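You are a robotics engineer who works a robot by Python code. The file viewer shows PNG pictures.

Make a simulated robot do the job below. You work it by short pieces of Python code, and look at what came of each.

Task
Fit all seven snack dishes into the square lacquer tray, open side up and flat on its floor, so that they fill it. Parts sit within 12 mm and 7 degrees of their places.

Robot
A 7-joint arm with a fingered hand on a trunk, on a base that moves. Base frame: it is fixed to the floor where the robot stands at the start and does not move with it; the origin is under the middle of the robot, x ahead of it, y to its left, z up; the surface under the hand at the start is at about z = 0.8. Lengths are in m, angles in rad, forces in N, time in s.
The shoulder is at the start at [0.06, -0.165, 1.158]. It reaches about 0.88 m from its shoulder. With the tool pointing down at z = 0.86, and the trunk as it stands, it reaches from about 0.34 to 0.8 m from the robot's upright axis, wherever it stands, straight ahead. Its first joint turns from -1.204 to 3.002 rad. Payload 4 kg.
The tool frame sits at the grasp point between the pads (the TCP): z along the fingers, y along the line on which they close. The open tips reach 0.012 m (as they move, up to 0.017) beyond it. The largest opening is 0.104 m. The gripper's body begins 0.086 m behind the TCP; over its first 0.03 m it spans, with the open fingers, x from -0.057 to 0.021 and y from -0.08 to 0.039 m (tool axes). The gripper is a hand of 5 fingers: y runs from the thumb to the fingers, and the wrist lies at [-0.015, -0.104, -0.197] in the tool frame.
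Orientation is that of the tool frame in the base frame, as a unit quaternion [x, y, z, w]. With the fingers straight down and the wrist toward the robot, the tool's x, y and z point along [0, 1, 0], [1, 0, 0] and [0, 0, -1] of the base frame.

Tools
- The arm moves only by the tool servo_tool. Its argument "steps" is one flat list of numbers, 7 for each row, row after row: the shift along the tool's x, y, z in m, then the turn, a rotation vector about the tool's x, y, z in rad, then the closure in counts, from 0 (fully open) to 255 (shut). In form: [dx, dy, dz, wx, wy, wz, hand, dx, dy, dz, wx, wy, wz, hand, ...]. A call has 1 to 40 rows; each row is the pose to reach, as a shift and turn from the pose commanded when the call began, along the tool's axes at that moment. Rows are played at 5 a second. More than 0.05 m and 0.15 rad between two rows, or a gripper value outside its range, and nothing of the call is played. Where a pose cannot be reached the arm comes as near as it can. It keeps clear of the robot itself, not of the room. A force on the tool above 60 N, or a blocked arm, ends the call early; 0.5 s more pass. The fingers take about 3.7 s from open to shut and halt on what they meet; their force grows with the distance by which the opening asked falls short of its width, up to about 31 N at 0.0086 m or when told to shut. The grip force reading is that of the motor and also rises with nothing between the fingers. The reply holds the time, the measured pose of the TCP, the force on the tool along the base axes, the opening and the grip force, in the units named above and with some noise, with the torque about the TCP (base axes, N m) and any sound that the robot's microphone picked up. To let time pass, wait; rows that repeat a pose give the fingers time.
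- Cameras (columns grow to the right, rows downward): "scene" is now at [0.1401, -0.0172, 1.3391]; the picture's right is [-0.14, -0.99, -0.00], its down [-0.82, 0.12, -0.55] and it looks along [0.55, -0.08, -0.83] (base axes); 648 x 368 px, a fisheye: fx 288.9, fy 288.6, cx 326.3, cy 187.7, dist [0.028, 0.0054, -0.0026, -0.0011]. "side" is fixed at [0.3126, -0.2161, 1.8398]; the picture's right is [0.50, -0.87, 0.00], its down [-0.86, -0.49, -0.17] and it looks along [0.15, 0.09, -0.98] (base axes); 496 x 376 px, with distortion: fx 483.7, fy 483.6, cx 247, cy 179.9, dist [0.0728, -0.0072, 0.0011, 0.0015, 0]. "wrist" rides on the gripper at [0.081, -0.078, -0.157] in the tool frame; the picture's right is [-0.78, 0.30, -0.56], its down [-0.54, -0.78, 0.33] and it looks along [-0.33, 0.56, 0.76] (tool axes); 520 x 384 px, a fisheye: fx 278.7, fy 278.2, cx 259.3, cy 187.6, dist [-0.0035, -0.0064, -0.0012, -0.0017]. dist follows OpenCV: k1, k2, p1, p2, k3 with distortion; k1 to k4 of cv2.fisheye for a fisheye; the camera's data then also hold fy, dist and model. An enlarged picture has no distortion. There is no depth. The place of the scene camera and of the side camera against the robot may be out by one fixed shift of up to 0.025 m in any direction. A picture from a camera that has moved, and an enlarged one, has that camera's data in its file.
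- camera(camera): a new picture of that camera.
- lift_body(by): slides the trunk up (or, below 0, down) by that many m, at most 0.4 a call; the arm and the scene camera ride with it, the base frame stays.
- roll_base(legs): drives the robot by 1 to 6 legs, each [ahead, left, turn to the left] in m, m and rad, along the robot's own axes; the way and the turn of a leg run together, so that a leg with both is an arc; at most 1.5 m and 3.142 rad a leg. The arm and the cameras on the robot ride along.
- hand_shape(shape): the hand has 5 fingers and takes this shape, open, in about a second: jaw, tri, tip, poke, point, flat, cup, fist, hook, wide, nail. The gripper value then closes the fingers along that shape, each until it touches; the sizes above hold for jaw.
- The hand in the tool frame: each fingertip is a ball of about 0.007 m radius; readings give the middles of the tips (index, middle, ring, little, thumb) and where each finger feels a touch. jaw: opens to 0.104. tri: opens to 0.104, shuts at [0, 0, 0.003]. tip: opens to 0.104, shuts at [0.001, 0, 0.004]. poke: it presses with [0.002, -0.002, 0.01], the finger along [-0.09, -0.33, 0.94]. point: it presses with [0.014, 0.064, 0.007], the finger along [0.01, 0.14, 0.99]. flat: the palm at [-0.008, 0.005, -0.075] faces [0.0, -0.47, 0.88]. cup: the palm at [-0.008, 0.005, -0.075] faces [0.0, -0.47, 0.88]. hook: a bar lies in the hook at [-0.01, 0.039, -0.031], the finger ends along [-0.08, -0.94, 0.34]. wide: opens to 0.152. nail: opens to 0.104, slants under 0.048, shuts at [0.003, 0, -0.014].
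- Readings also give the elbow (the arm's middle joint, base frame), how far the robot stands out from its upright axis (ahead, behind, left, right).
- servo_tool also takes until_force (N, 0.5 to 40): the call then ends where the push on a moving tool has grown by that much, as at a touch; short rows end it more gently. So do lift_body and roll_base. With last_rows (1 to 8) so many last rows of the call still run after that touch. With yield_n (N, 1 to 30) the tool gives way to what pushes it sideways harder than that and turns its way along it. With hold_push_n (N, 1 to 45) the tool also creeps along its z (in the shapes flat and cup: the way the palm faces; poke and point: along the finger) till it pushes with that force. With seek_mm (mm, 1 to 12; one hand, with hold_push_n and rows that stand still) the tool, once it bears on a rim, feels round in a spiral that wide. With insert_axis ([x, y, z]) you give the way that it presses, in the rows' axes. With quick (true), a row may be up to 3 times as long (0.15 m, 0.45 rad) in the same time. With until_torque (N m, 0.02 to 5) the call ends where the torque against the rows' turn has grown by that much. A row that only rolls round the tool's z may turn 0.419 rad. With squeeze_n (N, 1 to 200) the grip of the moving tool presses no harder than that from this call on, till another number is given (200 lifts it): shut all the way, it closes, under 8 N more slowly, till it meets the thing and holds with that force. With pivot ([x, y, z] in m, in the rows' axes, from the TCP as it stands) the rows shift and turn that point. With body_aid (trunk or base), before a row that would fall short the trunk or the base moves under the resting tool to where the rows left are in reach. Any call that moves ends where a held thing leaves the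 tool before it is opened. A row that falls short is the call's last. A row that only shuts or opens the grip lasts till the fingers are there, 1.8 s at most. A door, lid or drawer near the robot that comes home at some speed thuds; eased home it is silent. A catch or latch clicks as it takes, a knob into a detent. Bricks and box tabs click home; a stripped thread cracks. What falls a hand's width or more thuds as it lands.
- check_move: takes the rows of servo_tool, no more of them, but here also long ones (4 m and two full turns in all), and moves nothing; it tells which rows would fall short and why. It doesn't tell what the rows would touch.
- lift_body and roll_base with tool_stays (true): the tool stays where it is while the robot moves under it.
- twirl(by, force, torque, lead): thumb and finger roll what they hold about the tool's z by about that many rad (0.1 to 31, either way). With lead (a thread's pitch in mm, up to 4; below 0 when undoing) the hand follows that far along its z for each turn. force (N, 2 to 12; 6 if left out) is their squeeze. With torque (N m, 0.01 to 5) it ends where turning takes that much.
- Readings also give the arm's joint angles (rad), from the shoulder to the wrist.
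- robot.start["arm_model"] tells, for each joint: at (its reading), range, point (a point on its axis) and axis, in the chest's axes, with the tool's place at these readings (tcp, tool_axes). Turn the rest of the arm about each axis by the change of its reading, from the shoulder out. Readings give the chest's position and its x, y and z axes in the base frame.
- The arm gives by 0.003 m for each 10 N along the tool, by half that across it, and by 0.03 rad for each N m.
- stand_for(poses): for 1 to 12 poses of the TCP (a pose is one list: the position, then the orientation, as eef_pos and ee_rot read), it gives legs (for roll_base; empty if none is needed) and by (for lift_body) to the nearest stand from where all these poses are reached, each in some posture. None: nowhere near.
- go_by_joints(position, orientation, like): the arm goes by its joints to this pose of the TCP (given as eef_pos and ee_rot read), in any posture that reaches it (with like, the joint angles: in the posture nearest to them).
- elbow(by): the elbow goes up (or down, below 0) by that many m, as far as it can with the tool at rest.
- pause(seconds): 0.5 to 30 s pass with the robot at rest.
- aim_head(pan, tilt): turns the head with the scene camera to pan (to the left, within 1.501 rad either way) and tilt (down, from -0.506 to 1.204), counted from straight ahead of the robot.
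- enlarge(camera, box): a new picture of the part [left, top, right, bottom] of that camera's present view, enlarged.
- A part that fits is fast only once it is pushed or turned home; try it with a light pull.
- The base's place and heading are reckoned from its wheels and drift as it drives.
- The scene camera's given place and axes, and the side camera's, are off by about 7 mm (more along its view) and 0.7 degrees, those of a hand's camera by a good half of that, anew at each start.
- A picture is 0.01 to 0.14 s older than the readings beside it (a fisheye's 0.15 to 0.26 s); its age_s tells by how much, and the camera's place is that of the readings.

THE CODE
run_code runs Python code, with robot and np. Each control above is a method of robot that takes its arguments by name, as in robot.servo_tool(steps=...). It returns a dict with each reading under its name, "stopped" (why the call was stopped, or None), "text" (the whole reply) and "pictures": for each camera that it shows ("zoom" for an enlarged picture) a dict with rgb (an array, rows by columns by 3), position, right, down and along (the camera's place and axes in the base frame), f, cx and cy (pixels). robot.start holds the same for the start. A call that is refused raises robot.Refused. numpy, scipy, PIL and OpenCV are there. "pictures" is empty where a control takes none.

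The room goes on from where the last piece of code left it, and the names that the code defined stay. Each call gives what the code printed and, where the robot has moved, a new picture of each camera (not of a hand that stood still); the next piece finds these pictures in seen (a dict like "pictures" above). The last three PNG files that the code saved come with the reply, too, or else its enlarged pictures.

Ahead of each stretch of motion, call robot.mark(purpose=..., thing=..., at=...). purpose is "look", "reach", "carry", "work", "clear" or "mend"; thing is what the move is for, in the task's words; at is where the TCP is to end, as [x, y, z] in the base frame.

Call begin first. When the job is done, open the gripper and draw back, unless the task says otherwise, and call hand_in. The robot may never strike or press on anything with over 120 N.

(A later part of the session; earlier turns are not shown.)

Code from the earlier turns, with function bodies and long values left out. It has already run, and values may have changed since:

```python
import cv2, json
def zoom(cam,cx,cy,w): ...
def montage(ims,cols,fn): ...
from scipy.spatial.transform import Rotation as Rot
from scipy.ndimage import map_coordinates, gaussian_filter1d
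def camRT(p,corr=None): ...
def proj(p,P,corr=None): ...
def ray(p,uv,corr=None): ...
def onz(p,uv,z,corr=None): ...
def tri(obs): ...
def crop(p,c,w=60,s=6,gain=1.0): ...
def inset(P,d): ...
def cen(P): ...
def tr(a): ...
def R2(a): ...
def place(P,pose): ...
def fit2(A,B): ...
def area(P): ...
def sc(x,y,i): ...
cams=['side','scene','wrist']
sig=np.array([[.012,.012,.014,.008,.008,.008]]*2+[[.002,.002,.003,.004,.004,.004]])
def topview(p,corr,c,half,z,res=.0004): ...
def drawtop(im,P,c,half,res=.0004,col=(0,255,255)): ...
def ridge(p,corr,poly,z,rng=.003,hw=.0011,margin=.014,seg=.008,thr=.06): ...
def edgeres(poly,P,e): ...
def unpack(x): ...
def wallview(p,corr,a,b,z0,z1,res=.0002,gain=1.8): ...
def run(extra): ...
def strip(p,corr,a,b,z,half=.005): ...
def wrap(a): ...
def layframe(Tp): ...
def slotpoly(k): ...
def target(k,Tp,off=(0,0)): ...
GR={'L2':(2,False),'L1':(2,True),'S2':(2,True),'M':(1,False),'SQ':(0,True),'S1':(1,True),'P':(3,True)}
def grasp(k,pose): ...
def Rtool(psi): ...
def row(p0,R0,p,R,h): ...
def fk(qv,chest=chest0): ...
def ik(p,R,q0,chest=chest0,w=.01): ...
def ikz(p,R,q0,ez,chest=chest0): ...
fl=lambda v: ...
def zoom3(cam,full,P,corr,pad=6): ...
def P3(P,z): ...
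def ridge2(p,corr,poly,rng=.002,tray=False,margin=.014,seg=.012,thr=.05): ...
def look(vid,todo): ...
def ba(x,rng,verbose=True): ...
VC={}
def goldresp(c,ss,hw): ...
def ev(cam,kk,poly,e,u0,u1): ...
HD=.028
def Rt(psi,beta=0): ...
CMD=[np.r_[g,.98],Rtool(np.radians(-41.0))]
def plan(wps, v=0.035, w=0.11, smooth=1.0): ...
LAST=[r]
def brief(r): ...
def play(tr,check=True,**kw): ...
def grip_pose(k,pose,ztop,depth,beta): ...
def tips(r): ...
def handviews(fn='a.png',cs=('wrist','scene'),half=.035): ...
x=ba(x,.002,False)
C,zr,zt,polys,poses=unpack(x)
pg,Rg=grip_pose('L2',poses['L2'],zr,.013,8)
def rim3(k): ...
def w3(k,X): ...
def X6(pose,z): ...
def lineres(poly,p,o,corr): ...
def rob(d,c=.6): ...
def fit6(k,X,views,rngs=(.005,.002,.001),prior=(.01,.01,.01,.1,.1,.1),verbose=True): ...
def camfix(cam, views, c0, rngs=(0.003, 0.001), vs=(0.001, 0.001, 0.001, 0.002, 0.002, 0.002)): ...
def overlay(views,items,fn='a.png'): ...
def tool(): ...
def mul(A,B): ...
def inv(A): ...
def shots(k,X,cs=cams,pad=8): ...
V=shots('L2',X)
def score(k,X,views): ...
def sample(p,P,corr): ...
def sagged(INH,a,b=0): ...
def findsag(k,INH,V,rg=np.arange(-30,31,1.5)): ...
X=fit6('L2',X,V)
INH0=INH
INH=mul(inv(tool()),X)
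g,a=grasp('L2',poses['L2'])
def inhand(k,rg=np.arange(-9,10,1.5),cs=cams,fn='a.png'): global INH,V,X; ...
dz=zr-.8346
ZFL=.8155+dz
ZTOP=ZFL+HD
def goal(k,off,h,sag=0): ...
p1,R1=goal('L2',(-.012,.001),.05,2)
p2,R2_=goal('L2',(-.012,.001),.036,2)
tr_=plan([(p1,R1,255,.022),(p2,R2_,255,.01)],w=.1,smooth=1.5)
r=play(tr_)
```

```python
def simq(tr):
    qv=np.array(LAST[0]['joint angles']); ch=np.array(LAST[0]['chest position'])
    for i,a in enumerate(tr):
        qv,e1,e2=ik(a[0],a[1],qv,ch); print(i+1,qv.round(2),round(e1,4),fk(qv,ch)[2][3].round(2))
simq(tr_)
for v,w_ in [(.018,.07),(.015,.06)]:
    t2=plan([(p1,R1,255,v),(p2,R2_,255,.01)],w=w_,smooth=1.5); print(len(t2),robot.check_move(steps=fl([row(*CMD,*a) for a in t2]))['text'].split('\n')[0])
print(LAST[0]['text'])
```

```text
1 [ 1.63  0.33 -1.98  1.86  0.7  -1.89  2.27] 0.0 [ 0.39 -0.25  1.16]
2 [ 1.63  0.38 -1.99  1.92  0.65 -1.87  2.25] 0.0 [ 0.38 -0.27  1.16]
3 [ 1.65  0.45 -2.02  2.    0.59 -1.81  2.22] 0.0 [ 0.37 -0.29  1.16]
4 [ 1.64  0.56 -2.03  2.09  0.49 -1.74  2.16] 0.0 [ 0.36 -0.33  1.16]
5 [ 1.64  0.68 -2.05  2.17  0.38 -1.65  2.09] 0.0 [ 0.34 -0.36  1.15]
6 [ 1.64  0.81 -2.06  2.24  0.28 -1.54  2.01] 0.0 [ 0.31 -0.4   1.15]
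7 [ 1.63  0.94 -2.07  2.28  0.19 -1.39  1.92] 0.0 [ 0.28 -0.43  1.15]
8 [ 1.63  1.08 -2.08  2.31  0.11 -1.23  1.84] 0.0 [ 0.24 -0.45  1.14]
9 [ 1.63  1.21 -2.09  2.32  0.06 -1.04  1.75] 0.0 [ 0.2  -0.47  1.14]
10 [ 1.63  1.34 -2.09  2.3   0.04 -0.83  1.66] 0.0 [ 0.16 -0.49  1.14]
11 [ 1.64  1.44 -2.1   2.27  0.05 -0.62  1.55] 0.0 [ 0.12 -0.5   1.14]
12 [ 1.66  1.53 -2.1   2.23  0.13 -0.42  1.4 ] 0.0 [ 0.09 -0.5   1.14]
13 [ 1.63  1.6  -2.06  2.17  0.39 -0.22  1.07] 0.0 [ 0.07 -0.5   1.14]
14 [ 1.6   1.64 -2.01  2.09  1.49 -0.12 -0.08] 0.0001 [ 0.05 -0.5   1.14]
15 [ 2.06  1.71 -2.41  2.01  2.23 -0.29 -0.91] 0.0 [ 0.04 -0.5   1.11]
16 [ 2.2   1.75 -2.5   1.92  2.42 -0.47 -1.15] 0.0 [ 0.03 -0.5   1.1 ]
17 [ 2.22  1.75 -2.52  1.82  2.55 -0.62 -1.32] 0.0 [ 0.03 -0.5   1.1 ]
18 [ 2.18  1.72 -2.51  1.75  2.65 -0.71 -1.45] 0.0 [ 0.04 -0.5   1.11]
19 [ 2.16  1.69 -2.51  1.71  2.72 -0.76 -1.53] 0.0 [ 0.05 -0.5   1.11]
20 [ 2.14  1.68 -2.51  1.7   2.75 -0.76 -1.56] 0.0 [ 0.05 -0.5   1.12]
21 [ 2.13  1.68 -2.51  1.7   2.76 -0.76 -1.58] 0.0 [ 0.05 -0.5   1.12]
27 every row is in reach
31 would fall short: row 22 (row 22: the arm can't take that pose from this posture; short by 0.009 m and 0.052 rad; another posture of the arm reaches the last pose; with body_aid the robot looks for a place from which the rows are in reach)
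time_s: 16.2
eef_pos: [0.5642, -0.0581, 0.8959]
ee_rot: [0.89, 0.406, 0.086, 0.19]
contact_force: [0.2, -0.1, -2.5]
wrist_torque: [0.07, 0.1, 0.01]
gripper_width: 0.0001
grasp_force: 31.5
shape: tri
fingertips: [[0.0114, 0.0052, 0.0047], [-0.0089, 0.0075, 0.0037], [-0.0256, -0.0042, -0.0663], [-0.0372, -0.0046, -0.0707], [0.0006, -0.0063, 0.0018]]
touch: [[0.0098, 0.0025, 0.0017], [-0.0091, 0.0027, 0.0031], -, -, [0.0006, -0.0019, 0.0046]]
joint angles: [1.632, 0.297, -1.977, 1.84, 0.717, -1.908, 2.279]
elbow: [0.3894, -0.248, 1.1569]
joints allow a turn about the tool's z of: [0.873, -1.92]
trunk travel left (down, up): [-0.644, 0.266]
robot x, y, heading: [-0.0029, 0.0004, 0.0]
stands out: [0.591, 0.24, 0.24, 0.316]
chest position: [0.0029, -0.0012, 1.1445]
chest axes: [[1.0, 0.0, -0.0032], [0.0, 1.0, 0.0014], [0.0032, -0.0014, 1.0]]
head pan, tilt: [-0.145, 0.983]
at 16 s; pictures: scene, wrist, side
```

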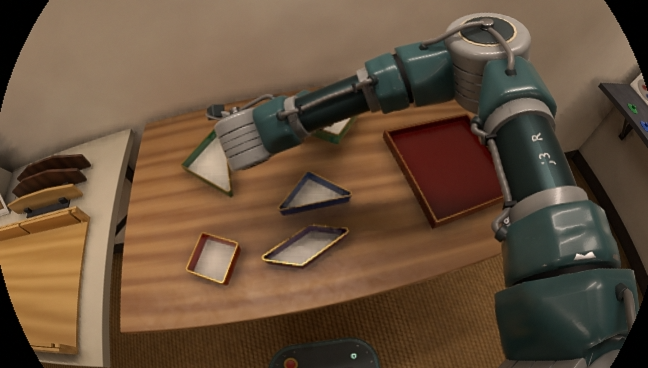

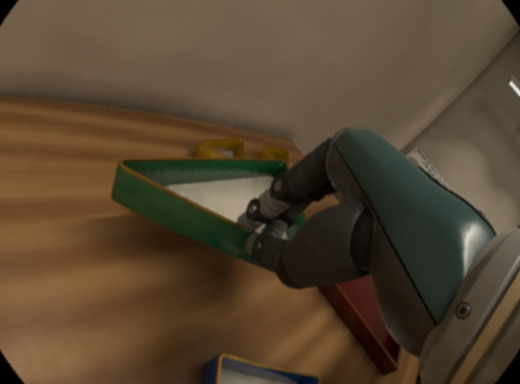

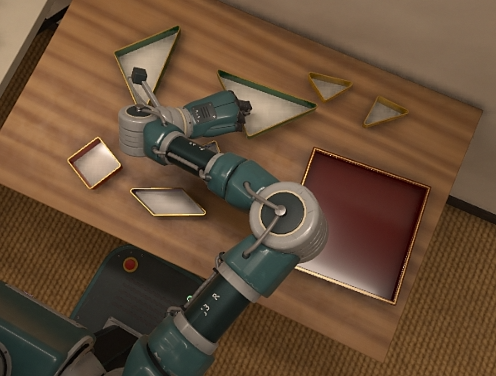

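```python
mid=tr_[6]
r=play(plan([(mid[0],mid[1],255,.022)],w=.1))
r=robot.elbow(by=-.11); LAST[0]=r; brief(r); print(r['elbow'],r['fingertips'])
tr_=plan([(p1,R1,255,.02),(p2,R2_,255,.01)],w=.09,smooth=1.3); simq(tr_[::3])
r=play(tr_); print(r['fingertips'],r['elbow'])
inhand('L2')
```

```text
{'stopped': None, 'time_s': 18.4, 'eef_pos': [0.5264, -0.1532, 0.8919], 'contact_force': [0.3, 0.0, -2.7], 'wrist_torque': [0.03, 0.12, -0.04], 'gripper_width': 0.0001, 'grasp_force': 30.7, 'joint angles': [1.71, 0.881, -2.187, 2.278, 0.197, -1.398, 2.005]} ['touch: [[0.0089, 0.0015, 0.0024], [-0.009, 0.0034, 0.0012], -, -, [-0.0001, -0.0013, 0.0042]]', "joints allow a turn about the tool's z of: [1.222, -1.222]"]
  off cmd mm [-0.2  1.  -0.8] deg [-0.27  0.3   0.07]
{'stopped': None, 'time_s': 19.8, 'eef_pos': [0.5266, -0.1534, 0.8921], 'contact_force': [0.6, 0.8, -2.0], 'wrist_torque': [0.03, 0.14, 0.01], 'gripper_width': 0.0001, 'grasp_force': 31.2, 'joint angles': [1.119, 0.986, -1.506, 2.278, 0.101, -1.452, 1.628]} ['touch: [[0.009, 0.0019, 0.0018], [-0.0092, 0.0031, 0.0021], -, -, [0.0, -0.0013, 0.0048]]']
[0.2451, -0.438, 1.0598] [[0.0089, 0.005, 0.0052], [-0.0079, 0.0065, 0.0038], [-0.0256, -0.0042, -0.0663], [-0.0372, -0.0046, -0.0707], [0.0006, -0.0063, 0.0018]]
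1 [ 1.11  1.02 -1.51  2.28  0.1  -1.4   1.62] 0.0 [ 0.24 -0.44  1.07]
2 [ 1.1   1.3  -1.53  2.31  0.08 -0.96  1.53] 0.0 [ 0.16 -0.49  1.1 ]
3 [ 1.1   1.54 -1.55  2.21  0.14 -0.37  1.35] 0.0 [ 0.09 -0.5   1.14]
4 [ 0.88  1.65 -1.35  2.01 -0.32  0.19  1.7 ] 0.0 [ 0.06 -0.5   1.16]
5 [ 0.91  1.65 -1.37  1.76 -0.18  0.65  1.45] 0.0 [ 0.06 -0.5   1.16]
6 [ 0.9   1.62 -1.39  1.69 -0.16  0.72  1.39] 0.0 [ 0.06 -0.5   1.15]
{'stopped': None, 'time_s': 24.5, 'eef_pos': [0.45, -0.346, 0.8733], 'contact_force': [0.5, 0.3, -1.8], 'wrist_torque': [-0.09, 0.07, 0.02], 'gripper_width': 0.0001, 'grasp_force': 30.8, 'joint angles': [-0.159, 1.712, -0.449, 1.716, 0.094, 0.693, 1.197]} ['touch: [[0.0091, 0.002, 0.0028], [-0.0082, 0.0029, 0.0016], -, -, [-0.0005, -0.0014, 0.0041]]', "joints allow a turn about the tool's z of: [0.698, -6.283]"]
  off cmd mm [ 0.5  1.6 -0.7] deg [ 0.14  0.21 -0.19]
[[0.0089, 0.005, 0.0052], [-0.0089, 0.0061, 0.0036], [-0.0256, -0.0042, -0.0663], [-0.0372, -0.0046, -0.0707], [0.0006, -0.0063, 0.0018]] [0.0865, -0.5034, 1.1837]
   sag -1.5 7.18
    side [(0, 11, -0.06), (1, 17, -0.09), (2, 1, 0.63)]
    scene [(0, 10, 0.05), (1, 4, 0.84), (2, 5, -0.25)]
    wrist [(1, 2, 0.44), (2, 2, -0.18)]
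   L2 at [ 0.4842 -0.3024  0.8772] yaw 51.23 up [0.0139 0.0483 0.9987] corner z [0.8808 0.8733 0.8776] sd [0.0002 0.0001 0.0002 0.0061 0.0024 0.0016]
   turned in hand [ 0.3621 -2.8095  1.9892] tcp in dish [-0.0532 -0.0012 -0.0075] [-0.0551 -0.0005 -0.0065]
at 24 s; pictures: scene, wrist, side, a.png
```

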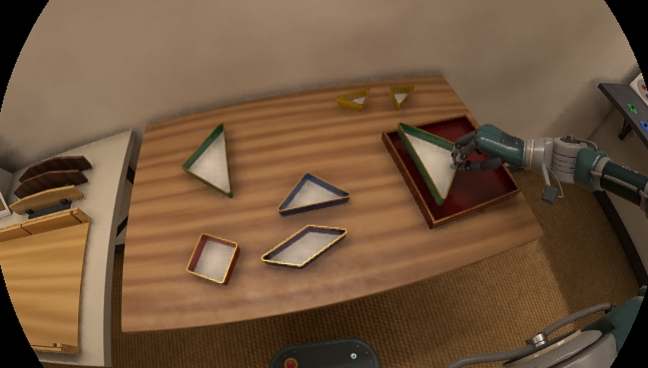

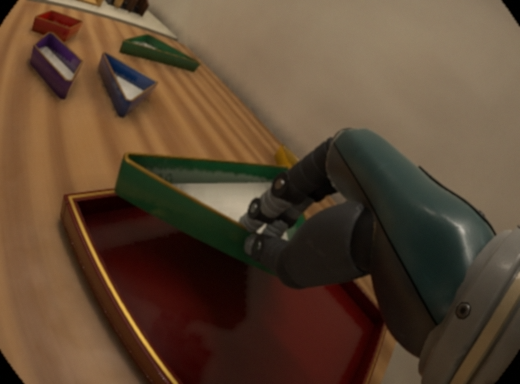

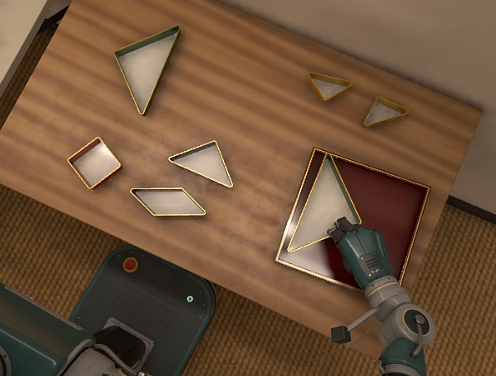

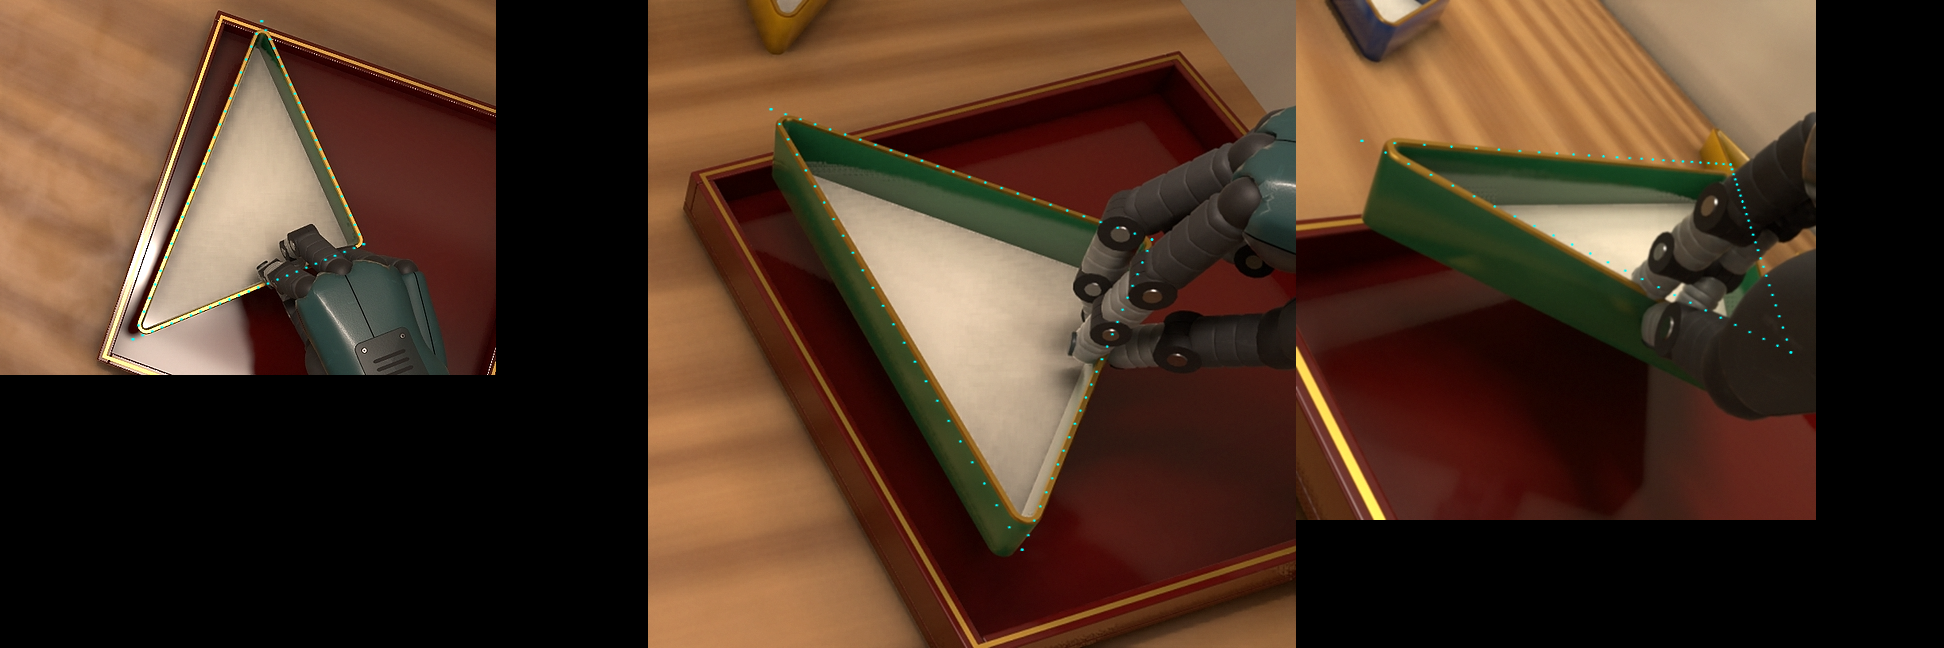

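```python
from scipy.signal import find_peaks
def cands(p,cc,P,rng,seg=.01,margin=.011):
    out=[]; ss=np.arange(-rng-.003,rng+.003,.0002); Rc,tc=camRT(p,cc); sid=0
    for e in range(len(P)):
        a,b=P[e],P[(e+1)%len(P)]; L=np.linalg.norm(b-a); t=(b-a)/L; n=np.array([-t[1],t[0],0]); n/=np.linalg.norm(n)
        m=max(2,int((L-2*margin)/seg))
        for u in margin+(np.arange(m)+.5)*(L-2*margin)/m:
            c,ok=sample(p,a+(u+np.linspace(-.002,.002,5))[:,None,None]*t+ss[None,:,None]*n,cc)
            resp=goldresp(c.mean(0),ss,.0011)*ok.all(0); pk,_=find_peaks(resp,height=.05,distance=8)
            for i in pk[np.argsort(-resp[pk])][:3]: out.append((e,*proj(p,a+u*t+ss[i]*n,cc)[0],min(resp[i],.25)))
    return np.array(out).reshape(-1,4)
def coarse(k,X0,V,rng=.012,sp=.003,sr=.05,n=40,flat=False):
    ob=[(p,cc,cands(p,cc,w3(k,X0),rng,.01 if k[0]=='L' else .006)) for p,cc in V]; ob=[o for o in ob if len(o[2])]
    TCs=np.concatenate([np.tile(camRT(p,cc)[1],(len(o),1)) for p,cc,o in ob]); D=np.concatenate([ray(p,o[:,1:3],cc)[1] for p,cc,o in ob])
    E=np.concatenate([o[:,0] for *_,o in ob]).astype(int); W=np.concatenate([o[:,3] for *_,o in ob])/.25; B=rim3(k)
    mk=lambda y:(X0[0]+y[:3],cv2.Rodrigues(y[3:])[0]@X0[1]); pr=np.array([sp]*3+[sr]*3)
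    if flat: pr[2:5]=[.0002,.001,.001]
    def d(y):
        Xx=mk(y); P=B@Xx[1].T+Xx[0]; a=P[E]; nn=np.cross(np.roll(P,-1,0)[E]-a,D); return ((TCs-a)*nn).sum(1)/np.linalg.norm(nn,axis=1)
    J=np.stack([(d(np.eye(6)[i]*1e-5)-d(np.zeros(6)))/1e-5 for i in range(6)],1); rs=np.random.RandomState(0); best=None
    for it in range(n*5):
        y=rs.randn(6)*pr*(it>0)
        for s_ in [.003,.002,.002,.0015,.001,.001,.0007,.0007,.0005,.0005][it%4:]:
            dd=d(y); w=W*np.exp(-.5*(dd/s_)**2)/s_**2
            y=y-np.linalg.solve(J.T@(J*w[:,None])+np.diag(1/(2*pr)**2),J.T@(w*dd)+y/(2*pr)**2)
        sc_=(W*np.exp(-.5*(d(y)/.0006)**2)).sum()
        if best is None or sc_>best[0]: best=(sc_,y)
    return mk(best[1])
def inhand(k,cs=cams,fn='a.png',rg=None):
    global INH,V,X
    V=shots(k,mul(tool(),INH),cs); X=mul(tool(),INH) if rg is None else findsag(k,INH,V,rg)
    X=fit6(k,coarse(k,X,V),V,rngs=(.001,.0008)); overlay(V,[(w3(k,X),(0,255,255))],fn)
    N=mul(inv(tool()),X); print('   turned in hand',np.degrees(Rot.from_matrix(N[1]@INH[1].T).as_rotvec()),'tcp in dish',inv(INH)[0],inv(N)[0]); INH=N
def inlay(k,X):
    lf=layframe(poses['T']); t0=target(k,poses['T'])
    o=R2(-lf[2])@(X[0][:2]-t0[:2]); ya=wrap(np.arctan2(X[1][1,0]-X[1][0,1],X[1][0,0]+X[1][1,1])-t0[2])
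    print('  ',k,'offset mm',(o*1000).round(1),'yaw',round(np.degrees(ya),2),'corner heights mm',((w3(k,X)[:,2]-ZTOP)*1000).round(1)); return o,ya
look(3,{'wrist':['T','M','P'],'scene':['T','M'],'side':['T']})
x=ba(x,.004,False); x=ba(x,.0012,False); C,zr,zt,polys,poses=unpack(x); S,ins,TS=x[20:23]; print(C,x[18:23],VC,poses['T'])
ZFL=zr-.0191; ZTOP=ZFL+HD
inhand('L2'); inlay('L2',X)
```

```text
[[ 0.0127 -0.001   0.0049 -0.0065 -0.0049  0.0101]
 [ 0.0126 -0.0055  0.0109 -0.0185 -0.007   0.0018]
 [-0.0001  0.0017  0.0075  0.0014 -0.0003  0.0009]] [0.8306 0.8303 0.2401 0.0023 0.2482] {(0, 1): array([-0.0001, -0.0001, -0.0001, -0.0003,  0.0001, -0.    ]), (0, 2): array([ 0.    ,  0.0005, -0.0002, -0.0014,  0.0007, -0.0001]), (1, 1): array([ 0.0001,  0.    , -0.    ,  0.0001, -0.0002,  0.0002]), (1, 2): array([ 0.0001, -0.0003,  0.0002,  0.0009, -0.0001,  0.0004]), (2, 1): array([-0.0001,  0.    ,  0.0001, -0.0001, -0.0002, -0.0002]), (2, 2): array([-0.0005,  0.0003,  0.    , -0.0003, -0.001 , -0.0004]), (3, 1): array([ 0.0001,  0.    ,  0.    , -0.0001,  0.0002,  0.0001]), (3, 2): array([ 0.0003, -0.0004,  0.0001,  0.0008,  0.0003,  0.0002])} [ 0.4925 -0.3731 -2.9779]
    side [(0, 11, 0.02), (1, 15, -0.19), (2, 6, 0.28)]
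    scene [(0, 10, -0.03), (1, 8, 0.46), (2, 4, -0.23)]
    wrist [(1, 17, 0.07), (2, 4, -0.29)]
   L2 at [ 0.4853 -0.305   0.8729] yaw 51.06 up [0.0483 0.0312 0.9983] corner z [0.8748 0.866  0.8777] sd [0.0002 0.0001 0.0002 0.0043 0.0018 0.0014]
   turned in hand [0.5285 1.7446 1.2487] tcp in dish [-0.0551 -0.0005 -0.0065] [-0.054   0.0016 -0.0025]
   L2 offset mm [-11.6  -4. ] yaw -3.35 corner heights mm [35.4 26.5 38.3]
at 24 s; pictures: a.png
```

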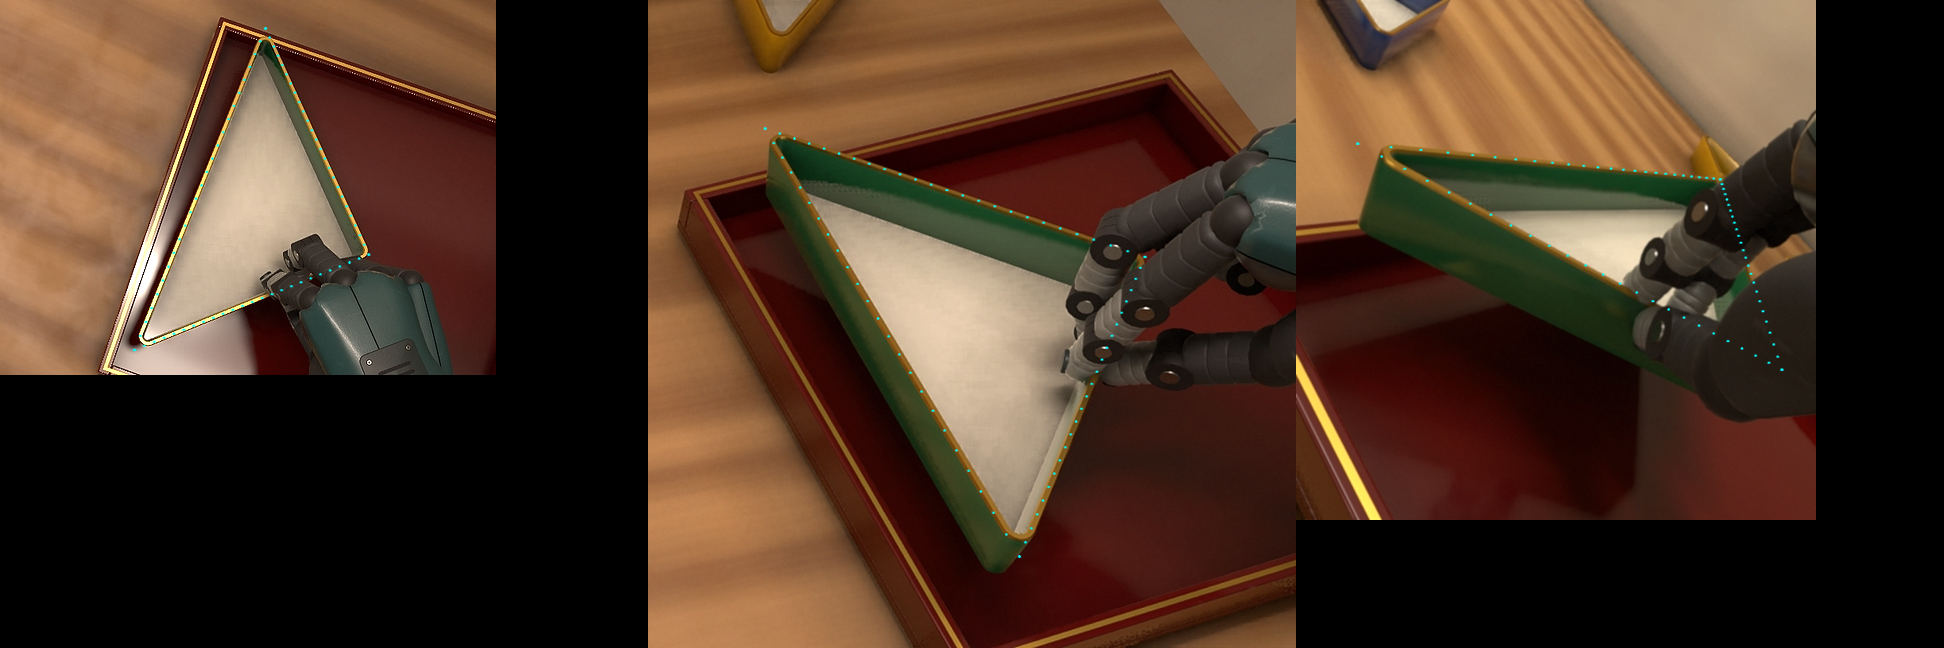

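```python
sig[2]=[.003,.003,.006,.006,.006,.006]
x=ba(x,.001,False); C,zr,zt,polys,poses=unpack(x); S,ins,TS=x[20:23]; print(C,x[18:23]); ZFL=zr-.0191; ZTOP=ZFL+HD
inhand('L2'); inlay('L2',X)
def rel(pR):
    # turn a wanted measured pose into a command
    p,R=tool(); return pR[0]-p+CMD[0],pR[1]@R.T@CMD[1]
pa,Ra=rel(goal('L2',(-.007,.001),.021,1)); pb,Rb=rel(goal('L2',(-.004,.001),.0,1))
r=play(plan([(pa,Ra,255,.006),(pb,Rb,255,.005)],w=.04),until_force=5); print(r['fingertips'])
inhand('L2'); inlay('L2',X)
```

```text
[[ 0.0136 -0.0011  0.0091 -0.0063 -0.0053  0.0109]
 [ 0.0125 -0.0054  0.0141 -0.0187 -0.0066  0.0026]
 [-0.0008  0.0016  0.0098  0.0002 -0.0004  0.0016]] [0.8291 0.8288 0.2395 0.0023 0.2475]
    side [(0, 11, 0.04), (1, 17, -0.16), (2, 6, 0.25)]
    scene [(0, 10, -0.06), (1, 14, 0.21), (2, 4, -0.15)]
    wrist [(1, 17, 0.06), (2, 6, -0.22)]
   L2 at [ 0.486  -0.3045  0.8716] yaw 51.12 up [0.0525 0.0232 0.9984] corner z [0.8729 0.8647 0.8771] sd [0.0002 0.0001 0.0001 0.0042 0.0016 0.0013]
   turned in hand [-0.1901  0.45    0.1831] tcp in dish [-0.054   0.0016 -0.0025] [-0.0549  0.002  -0.0011]
   L2 offset mm [-11.5  -4.2] yaw -3.25 corner heights mm [34.9 26.7 39.1]
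{'stopped': None, 'time_s': 26.9, 'eef_pos': [0.4456, -0.3428, 0.837], 'contact_force': [0.3, 0.0, -1.9], 'wrist_torque': [-0.11, 0.07, -0.04], 'gripper_width': 0.0001, 'grasp_force': 31.6, 'joint angles': [-0.168, 1.545, -0.391, 1.639, -0.112, 0.752, 1.23]} ['touch: [[0.0091, 0.002, 0.0022], [-0.0094, 0.0023, 0.0025], -, -, [0.0007, -0.0021, 0.0037]]', "joints allow a turn about the tool's z of: [0.698, -4.887]"]
  off cmd mm [ 0.1  0.2 -0.6] deg [-0.37  0.1  -0.07]
[[0.0089, 0.005, 0.0052], [-0.0089, 0.0061, 0.0036], [-0.0256, -0.0042, -0.0663], [-0.0372, -0.0046, -0.0707], [0.0006, -0.0063, 0.0018]]
    side [(0, 11, -0.01), (1, 17, 0.05), (2, 6, -0.01)]
    scene [(0, 10, 0.04), (1, 17, -0.01), (2, 7, 0.05)]
    wrist [(0, 1, 0.01), (1, 15, -0.03), (2, 6, 0.04)]
   L2 at [ 0.4804 -0.2992  0.8385] yaw 54.04 up [-0.0085  0.0086  0.9999] corner z [0.8393 0.839  0.8374] sd [0.0001 0.0001 0.0001 0.0036 0.0016 0.0011]
   turned in hand [-1.2477 -0.4397  0.2001] tcp in dish [-0.0549  0.002  -0.0011] [-0.0557  0.0026 -0.0016]
   L2 offset mm [-5.4  0.5] yaw -0.29 corner heights mm [ 1.3  1.  -0.6]
at 27 s; pictures: scene, wrist, side, a.png
```

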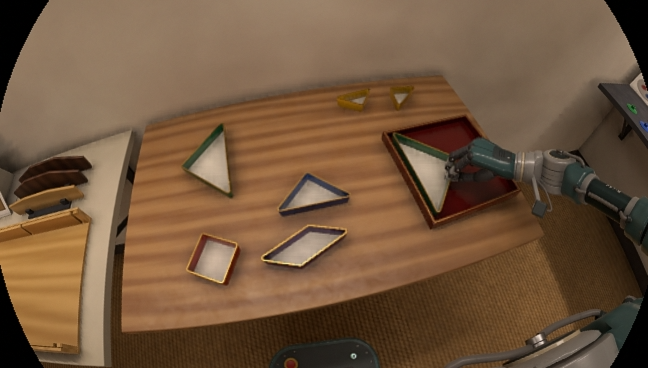

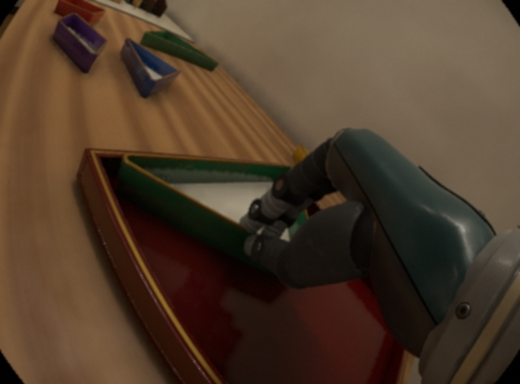

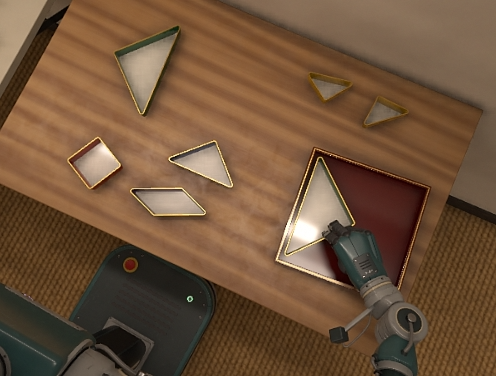

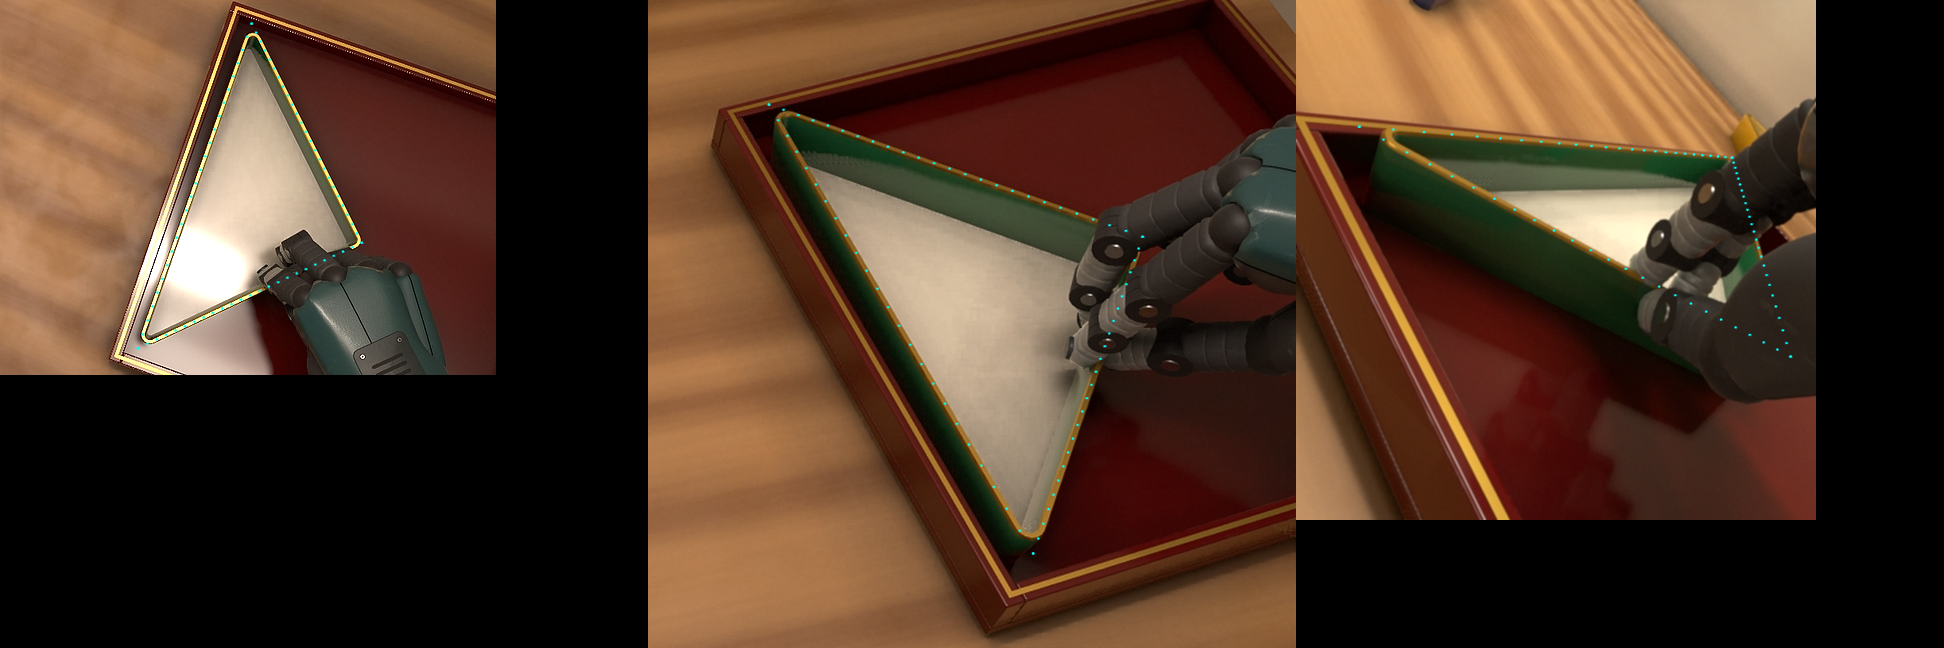

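```python
pb,Rb=rel(goal('L2',(.0005,.0013),-.0007,0))
r=play(plan([(pb,Rb,255,.003)],w=.04),until_force=6)
robot.mark(purpose='clear',thing='first large triangular snack dish',at=fl(CMD[0]+[0,0,.04]))
r=play([(CMD[0],CMD[1],205)]*2,check=False); print(r['fingertips'])
V=shots('L2',mul(tool(),INH)); X=fit6('L2',coarse('L2',mul(tool(),INH),V),V,rngs=(.001,.0008)); inlay('L2',X); overlay(V,[(w3('L2',X),(0,255,255))])
PLACED={'L2':X}
```

```text
{'stopped': None, 'time_s': 28.0, 'eef_pos': [0.4446, -0.337, 0.8362], 'contact_force': [0.1, 0.0, -1.9], 'wrist_torque': [-0.13, 0.04, 0.03], 'gripper_width': 0.0001, 'grasp_force': 31.1, 'joint angles': [-0.171, 1.541, -0.393, 1.651, -0.103, 0.745, 1.23]} ['touch: [[0.0089, 0.002, 0.0017], [-0.0094, 0.0023, 0.002], -, -, [0.0002, -0.0023, 0.0045]]', "joints allow a turn about the tool's z of: [0.698, -4.887]"]
  off cmd mm [ 0.6  0.5 -0.1] deg [ 0.07 -0.14 -0.11]
{'stopped': None, 'time_s': 29.9, 'eef_pos': [0.4448, -0.3368, 0.8363], 'contact_force': [0.1, -0.3, 0.1], 'wrist_torque': [-0.03, -0.03, 0.0], 'gripper_width': 0.0211, 'grasp_force': 0.1, 'joint angles': [-0.168, 1.538, -0.393, 1.649, -0.11, 0.747, 1.237]} ['mean force: [-0.09, 0.04, -0.3]', "joints allow a turn about the tool's z of: [0.698, -4.887]"]
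  off cmd mm [0.8 0.7 0. ] deg [ 0.25 -0.05 -0.21]
[[0.0091, 0.0178, 0.004], [-0.0099, 0.0179, 0.004], [-0.0248, -0.0067, -0.0563], [-0.0365, -0.0081, -0.0616], [-0.0005, -0.0195, 0.0033]]
    side [(0, 11, 0.01), (1, 17, 0.03), (2, 7, -0.07)]
    scene [(0, 10, 0.03), (1, 17, -0.01), (2, 6, 0.04)]
    wrist [(0, 3, -0.13), (1, 14, -0.0), (2, 9, -0.02)]
   L2 at [ 0.4784 -0.2925  0.8376] yaw 54.35 up [-0.0005 -0.0006  1.    ] corner z [0.8375 0.8376 0.8375] sd [0.0001 0.0001 0.0001 0.003  0.0015 0.0011]
   L2 offset mm [1.5 1.4] yaw 0.02 corner heights mm [-0.5 -0.4 -0.5]
at 30 s; pictures: scene, wrist, side, a.png
```

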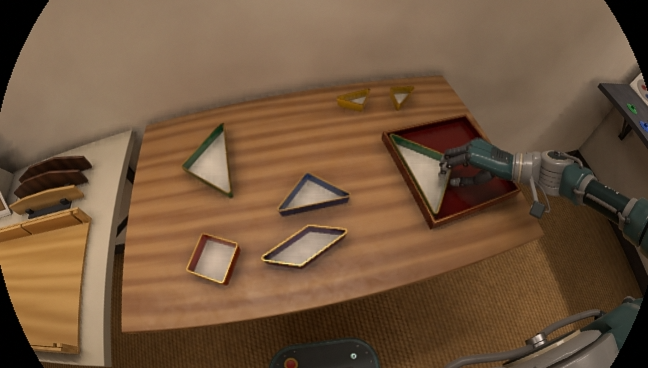

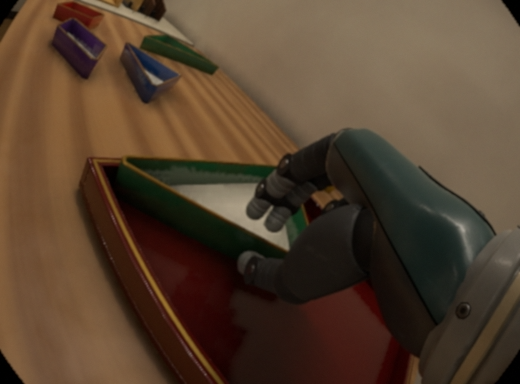

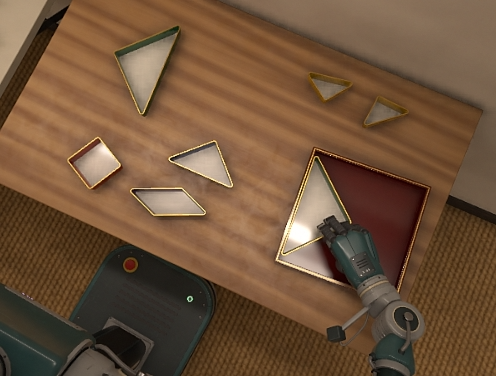

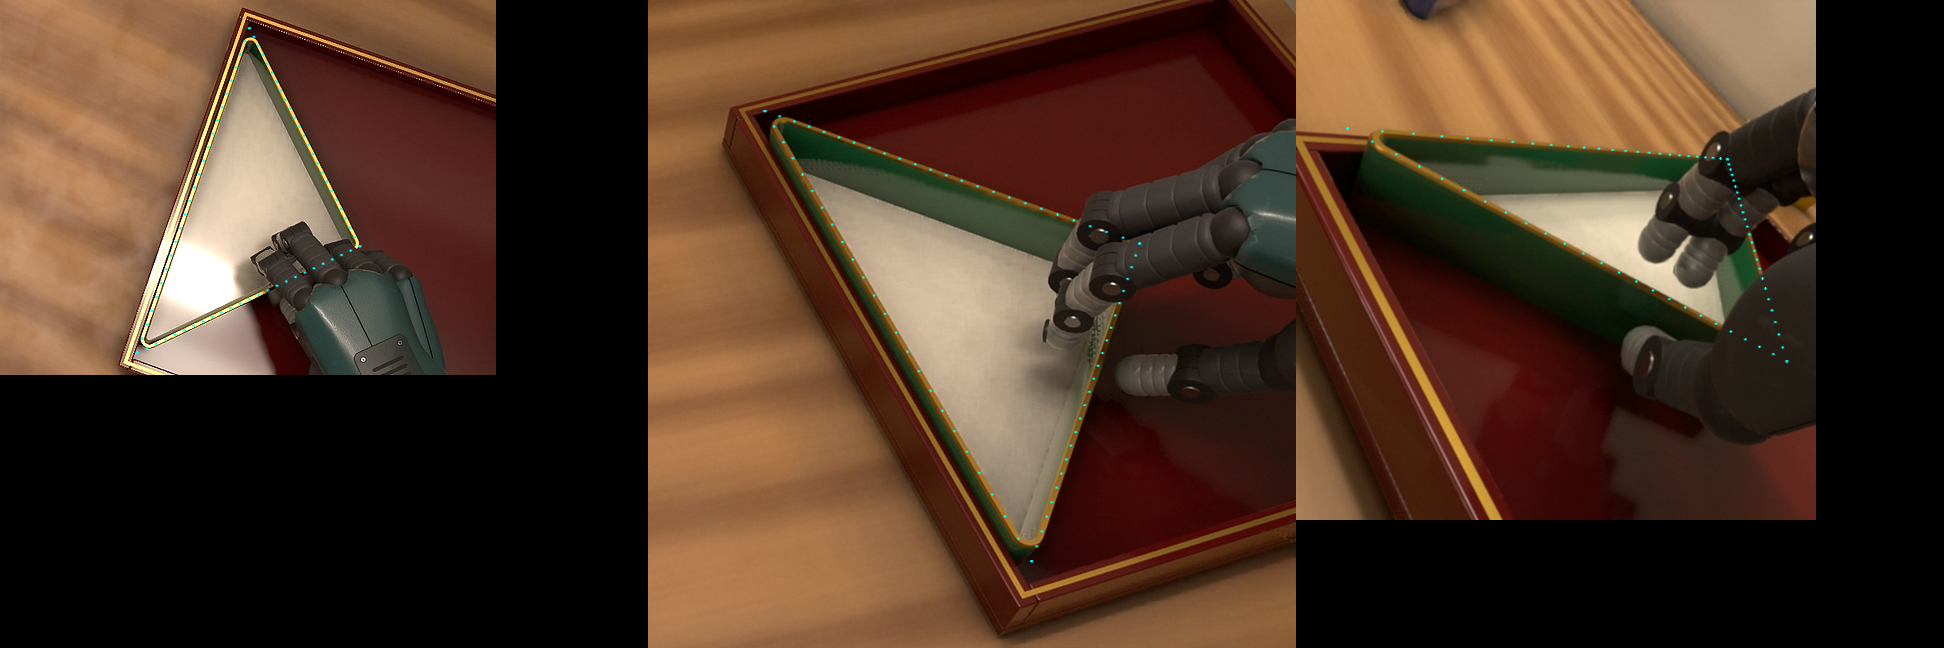

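```python
ZTOP-=.0005
look(4,{'wrist':['T','M']}); x=ba(x,.002,False); C,zr,zt,polys,poses=unpack(x); S,ins,TS=x[20:23]; print(C,x[18:23],VC[4,2]); ZTOP=zr+.0085; ZFL=ZTOP-HD
V=shots('L2',X); X=fit6('L2',coarse('L2',X,V),V,rngs=(.001,.0008)); inlay('L2',X); PLACED['L2']=X
def chk(tr): return robot.check_move(steps=fl([row(*CMD,*a) for a in tr]))['text'].split('\n')[0]
def reachpath(pg,Rg,z=.885,hov=.032):
    return plan([(np.r_[CMD[0][:2],z],CMD[1],200,.02),(np.r_[pg[:2],z],Rg,200,.04),(pg+[0,0,hov],Rg,200,.02)],w=.12,smooth=1.2)
for be in [-4,-8,-12]:
    pg,Rg=grip_pose('L1',poses['L1'],zr,.012,be); tr_=reachpath(pg,Rg,hov=0); print(be,len(tr_),chk(tr_))
```

```text
[[ 0.0129 -0.0008  0.0089 -0.0062 -0.0049  0.0109]
 [ 0.0124 -0.0051  0.0139 -0.0186 -0.0066  0.0025]
 [-0.0011  0.0019  0.0096  0.0005  0.0003  0.0018]] [0.8289 0.8287 0.2396 0.0023 0.2476] [ 0.0001  0.0001  0.0001 -0.0002  0.0007  0.0007]
    side [(0, 11, 0.02), (1, 17, -0.02), (2, 7, -0.05)]
    scene [(0, 10, 0.01), (1, 17, 0.06), (2, 6, 0.07)]
    wrist [(0, 3, -0.2), (1, 15, 0.02), (2, 9, -0.04)]
   L2 at [ 0.4783 -0.2925  0.8373] yaw 54.36 up [-0.0015 -0.0001  1.    ] corner z [0.8373 0.8375 0.8371] sd [0.0001 0.0001 0.0001 0.003  0.0015 0.0011]
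   L2 offset mm [1.4 1.3] yaw 0.02 corner heights mm [-0.1  0.  -0.3]
-4 23 every row is in reach
-8 23 every row is in reach
-12 23 every row is in reach
at 30 s; pictures: scene, wrist, side, 180_zoom.png, 182_zoom.png, 184_zoom.png
```

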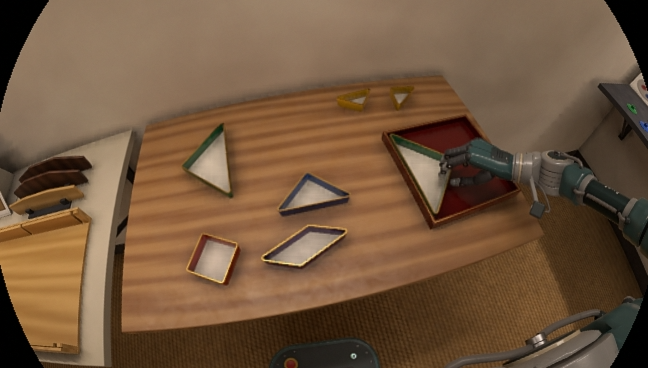

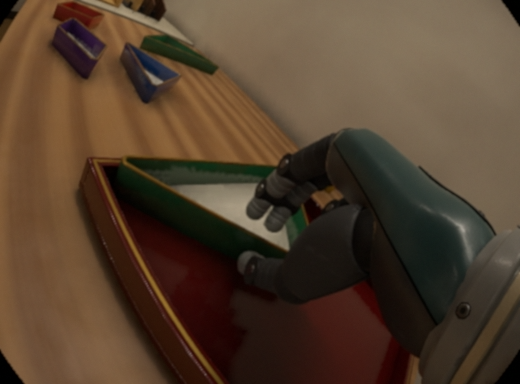

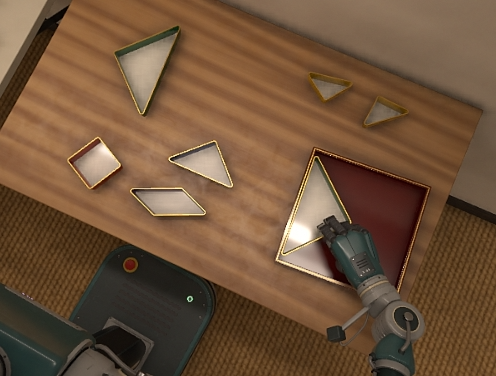

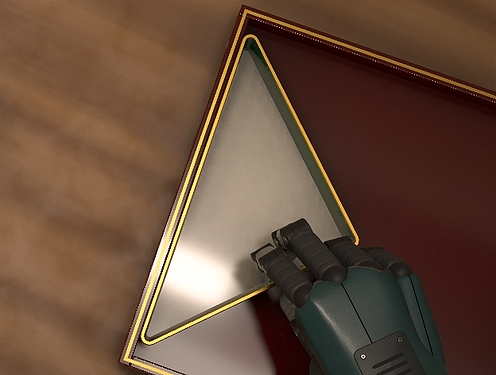

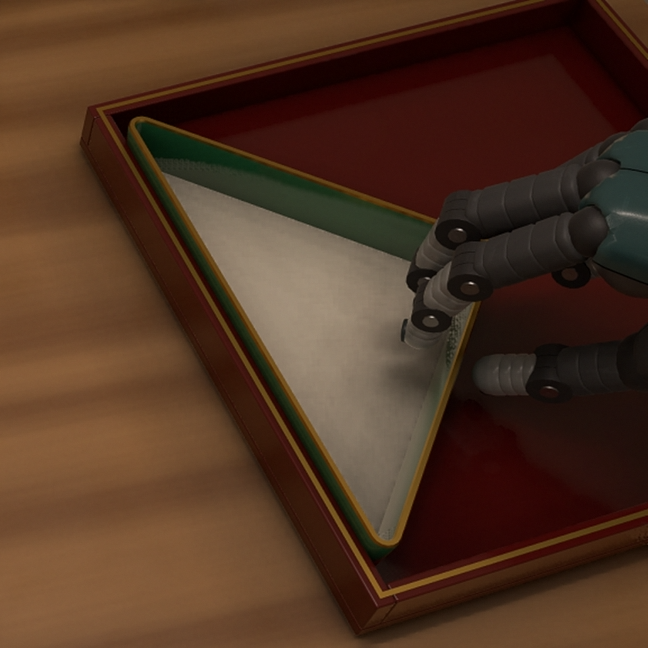

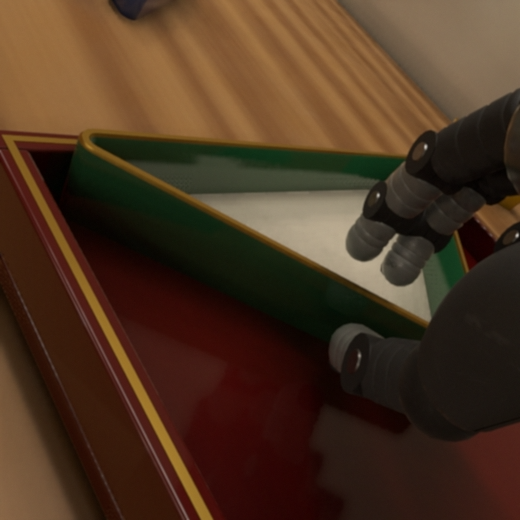

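```python
r=play(plan([(CMD[0]+[0,0,.035],CMD[1],205,.018)],smooth=.8))
def reachpath(pg,Rg,z=.885,hov=.03):
    d=pg[:2]-CMD[0][:2]; d/=np.linalg.norm(d)
    return plan([(np.r_[CMD[0][:2]+d*.015,z],CMD[1],205,.03),(np.r_[pg[:2]-d*.01,z],Rg,205,.038),(pg+[0,0,hov],Rg,205,.02)],w=.12,smooth=1.2)
def pick(k,depth,beta,sq):
    global pg,Rg,INH,X,V
    pg,Rg=grip_pose(k,poses[k],zr,depth,beta)
    robot.mark(purpose='reach',thing=NAME[k],at=fl(pg))
    r=play(reachpath(pg,Rg)); assert r['stopped'] is None
    X0=X6(poses[k],zr); V=shots(k,X0,['wrist']); X=fit6(k,coarse(k,X0,V,rng=.005,sp=.0015,sr=.01,flat=True),V,rngs=(.001,),prior=(.003,.003,.0003,.002,.002,.02))
    print('   seen shift mm',((X[0]-X0[0])*1000).round(1)); assert np.linalg.norm(X[0]-X0[0])<.004
    p,R=rel((pg,Rg)); r=play(plan([(p,R,205,.012)],smooth=.7),until_force=6); assert r['stopped'] is None
    r=play([(p,R,255)]*2,check=False,squeeze_n=sq); print(r['fingertips'])
    INH=mul(inv(tool()),X0); inhand(k)
NAME={'L1':'second large triangular snack dish','S2':'first small triangular snack dish','M':'medium triangular snack dish','SQ':'square snack dish','S1':'second small triangular snack dish','P':'parallelogram snack dish'}
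pick('L1',.013,-12,28)
```

```text
{'stopped': None, 'time_s': 31.1, 'eef_pos': [0.4439, -0.3364, 0.8707], 'contact_force': [-0.4, -0.4, -0.6], 'wrist_torque': [0.03, 0.01, 0.02], 'gripper_width': 0.0211, 'grasp_force': 0.1, 'joint angles': [-0.162, 1.677, -0.438, 1.707, 0.072, 0.745, 1.155]} ["joints allow a turn about the tool's z of: [0.873, -6.283]"]
  off cmd mm [-0.1  1.1 -0.6] deg [ 0.15  0.01 -0.32]
{'stopped': None, 'time_s': 36.7, 'eef_pos': [0.6139, 0.2221, 0.8483], 'contact_force': [0.0, 0.1, 0.0], 'wrist_torque': [0.02, 0.0, 0.01], 'gripper_width': 0.0211, 'grasp_force': 0.0, 'joint angles': [1.14, -0.281, -0.881, 0.764, -2.4, 1.311, 3.014]} ["joints allow a turn about the tool's z of: [0.0, -0.349]"]
  off cmd mm [-1.1 -1.3 -1.1] deg [-0.11  0.3   0.08]
    wrist [(0, 2, -1.78), (1, 16, 0.01), (2, 6, 0.02)]
   L1 at [0.5852 0.1835 0.8293] yaw -126.7 up [-0.0007  0.0002  1.    ] corner z [0.8293 0.8293 0.8294] sd [0.0003 0.0001 0.0003 0.002  0.002  0.0023]
   seen shift mm [2.4 3.3 0.4]
Traceback (most recent call last):
  File "code31", line 17, in <module>
    pick('L1',.013,-12,28)
    ~~~~^^^^^^^^^^^^^^^^^^
  File "code31", line 12, in pick
    print('   seen shift mm',((X[0]-X0[0])*1000).round(1)); assert np.linalg.norm(X[0]-X0[0])<.004
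                                                                   ^^^^^^^^^^^^^^^^^^^^^^^^^^^^^^^
AssertionError
at 37 s; pictures: scene, wrist, side, 194_zoom.png
```

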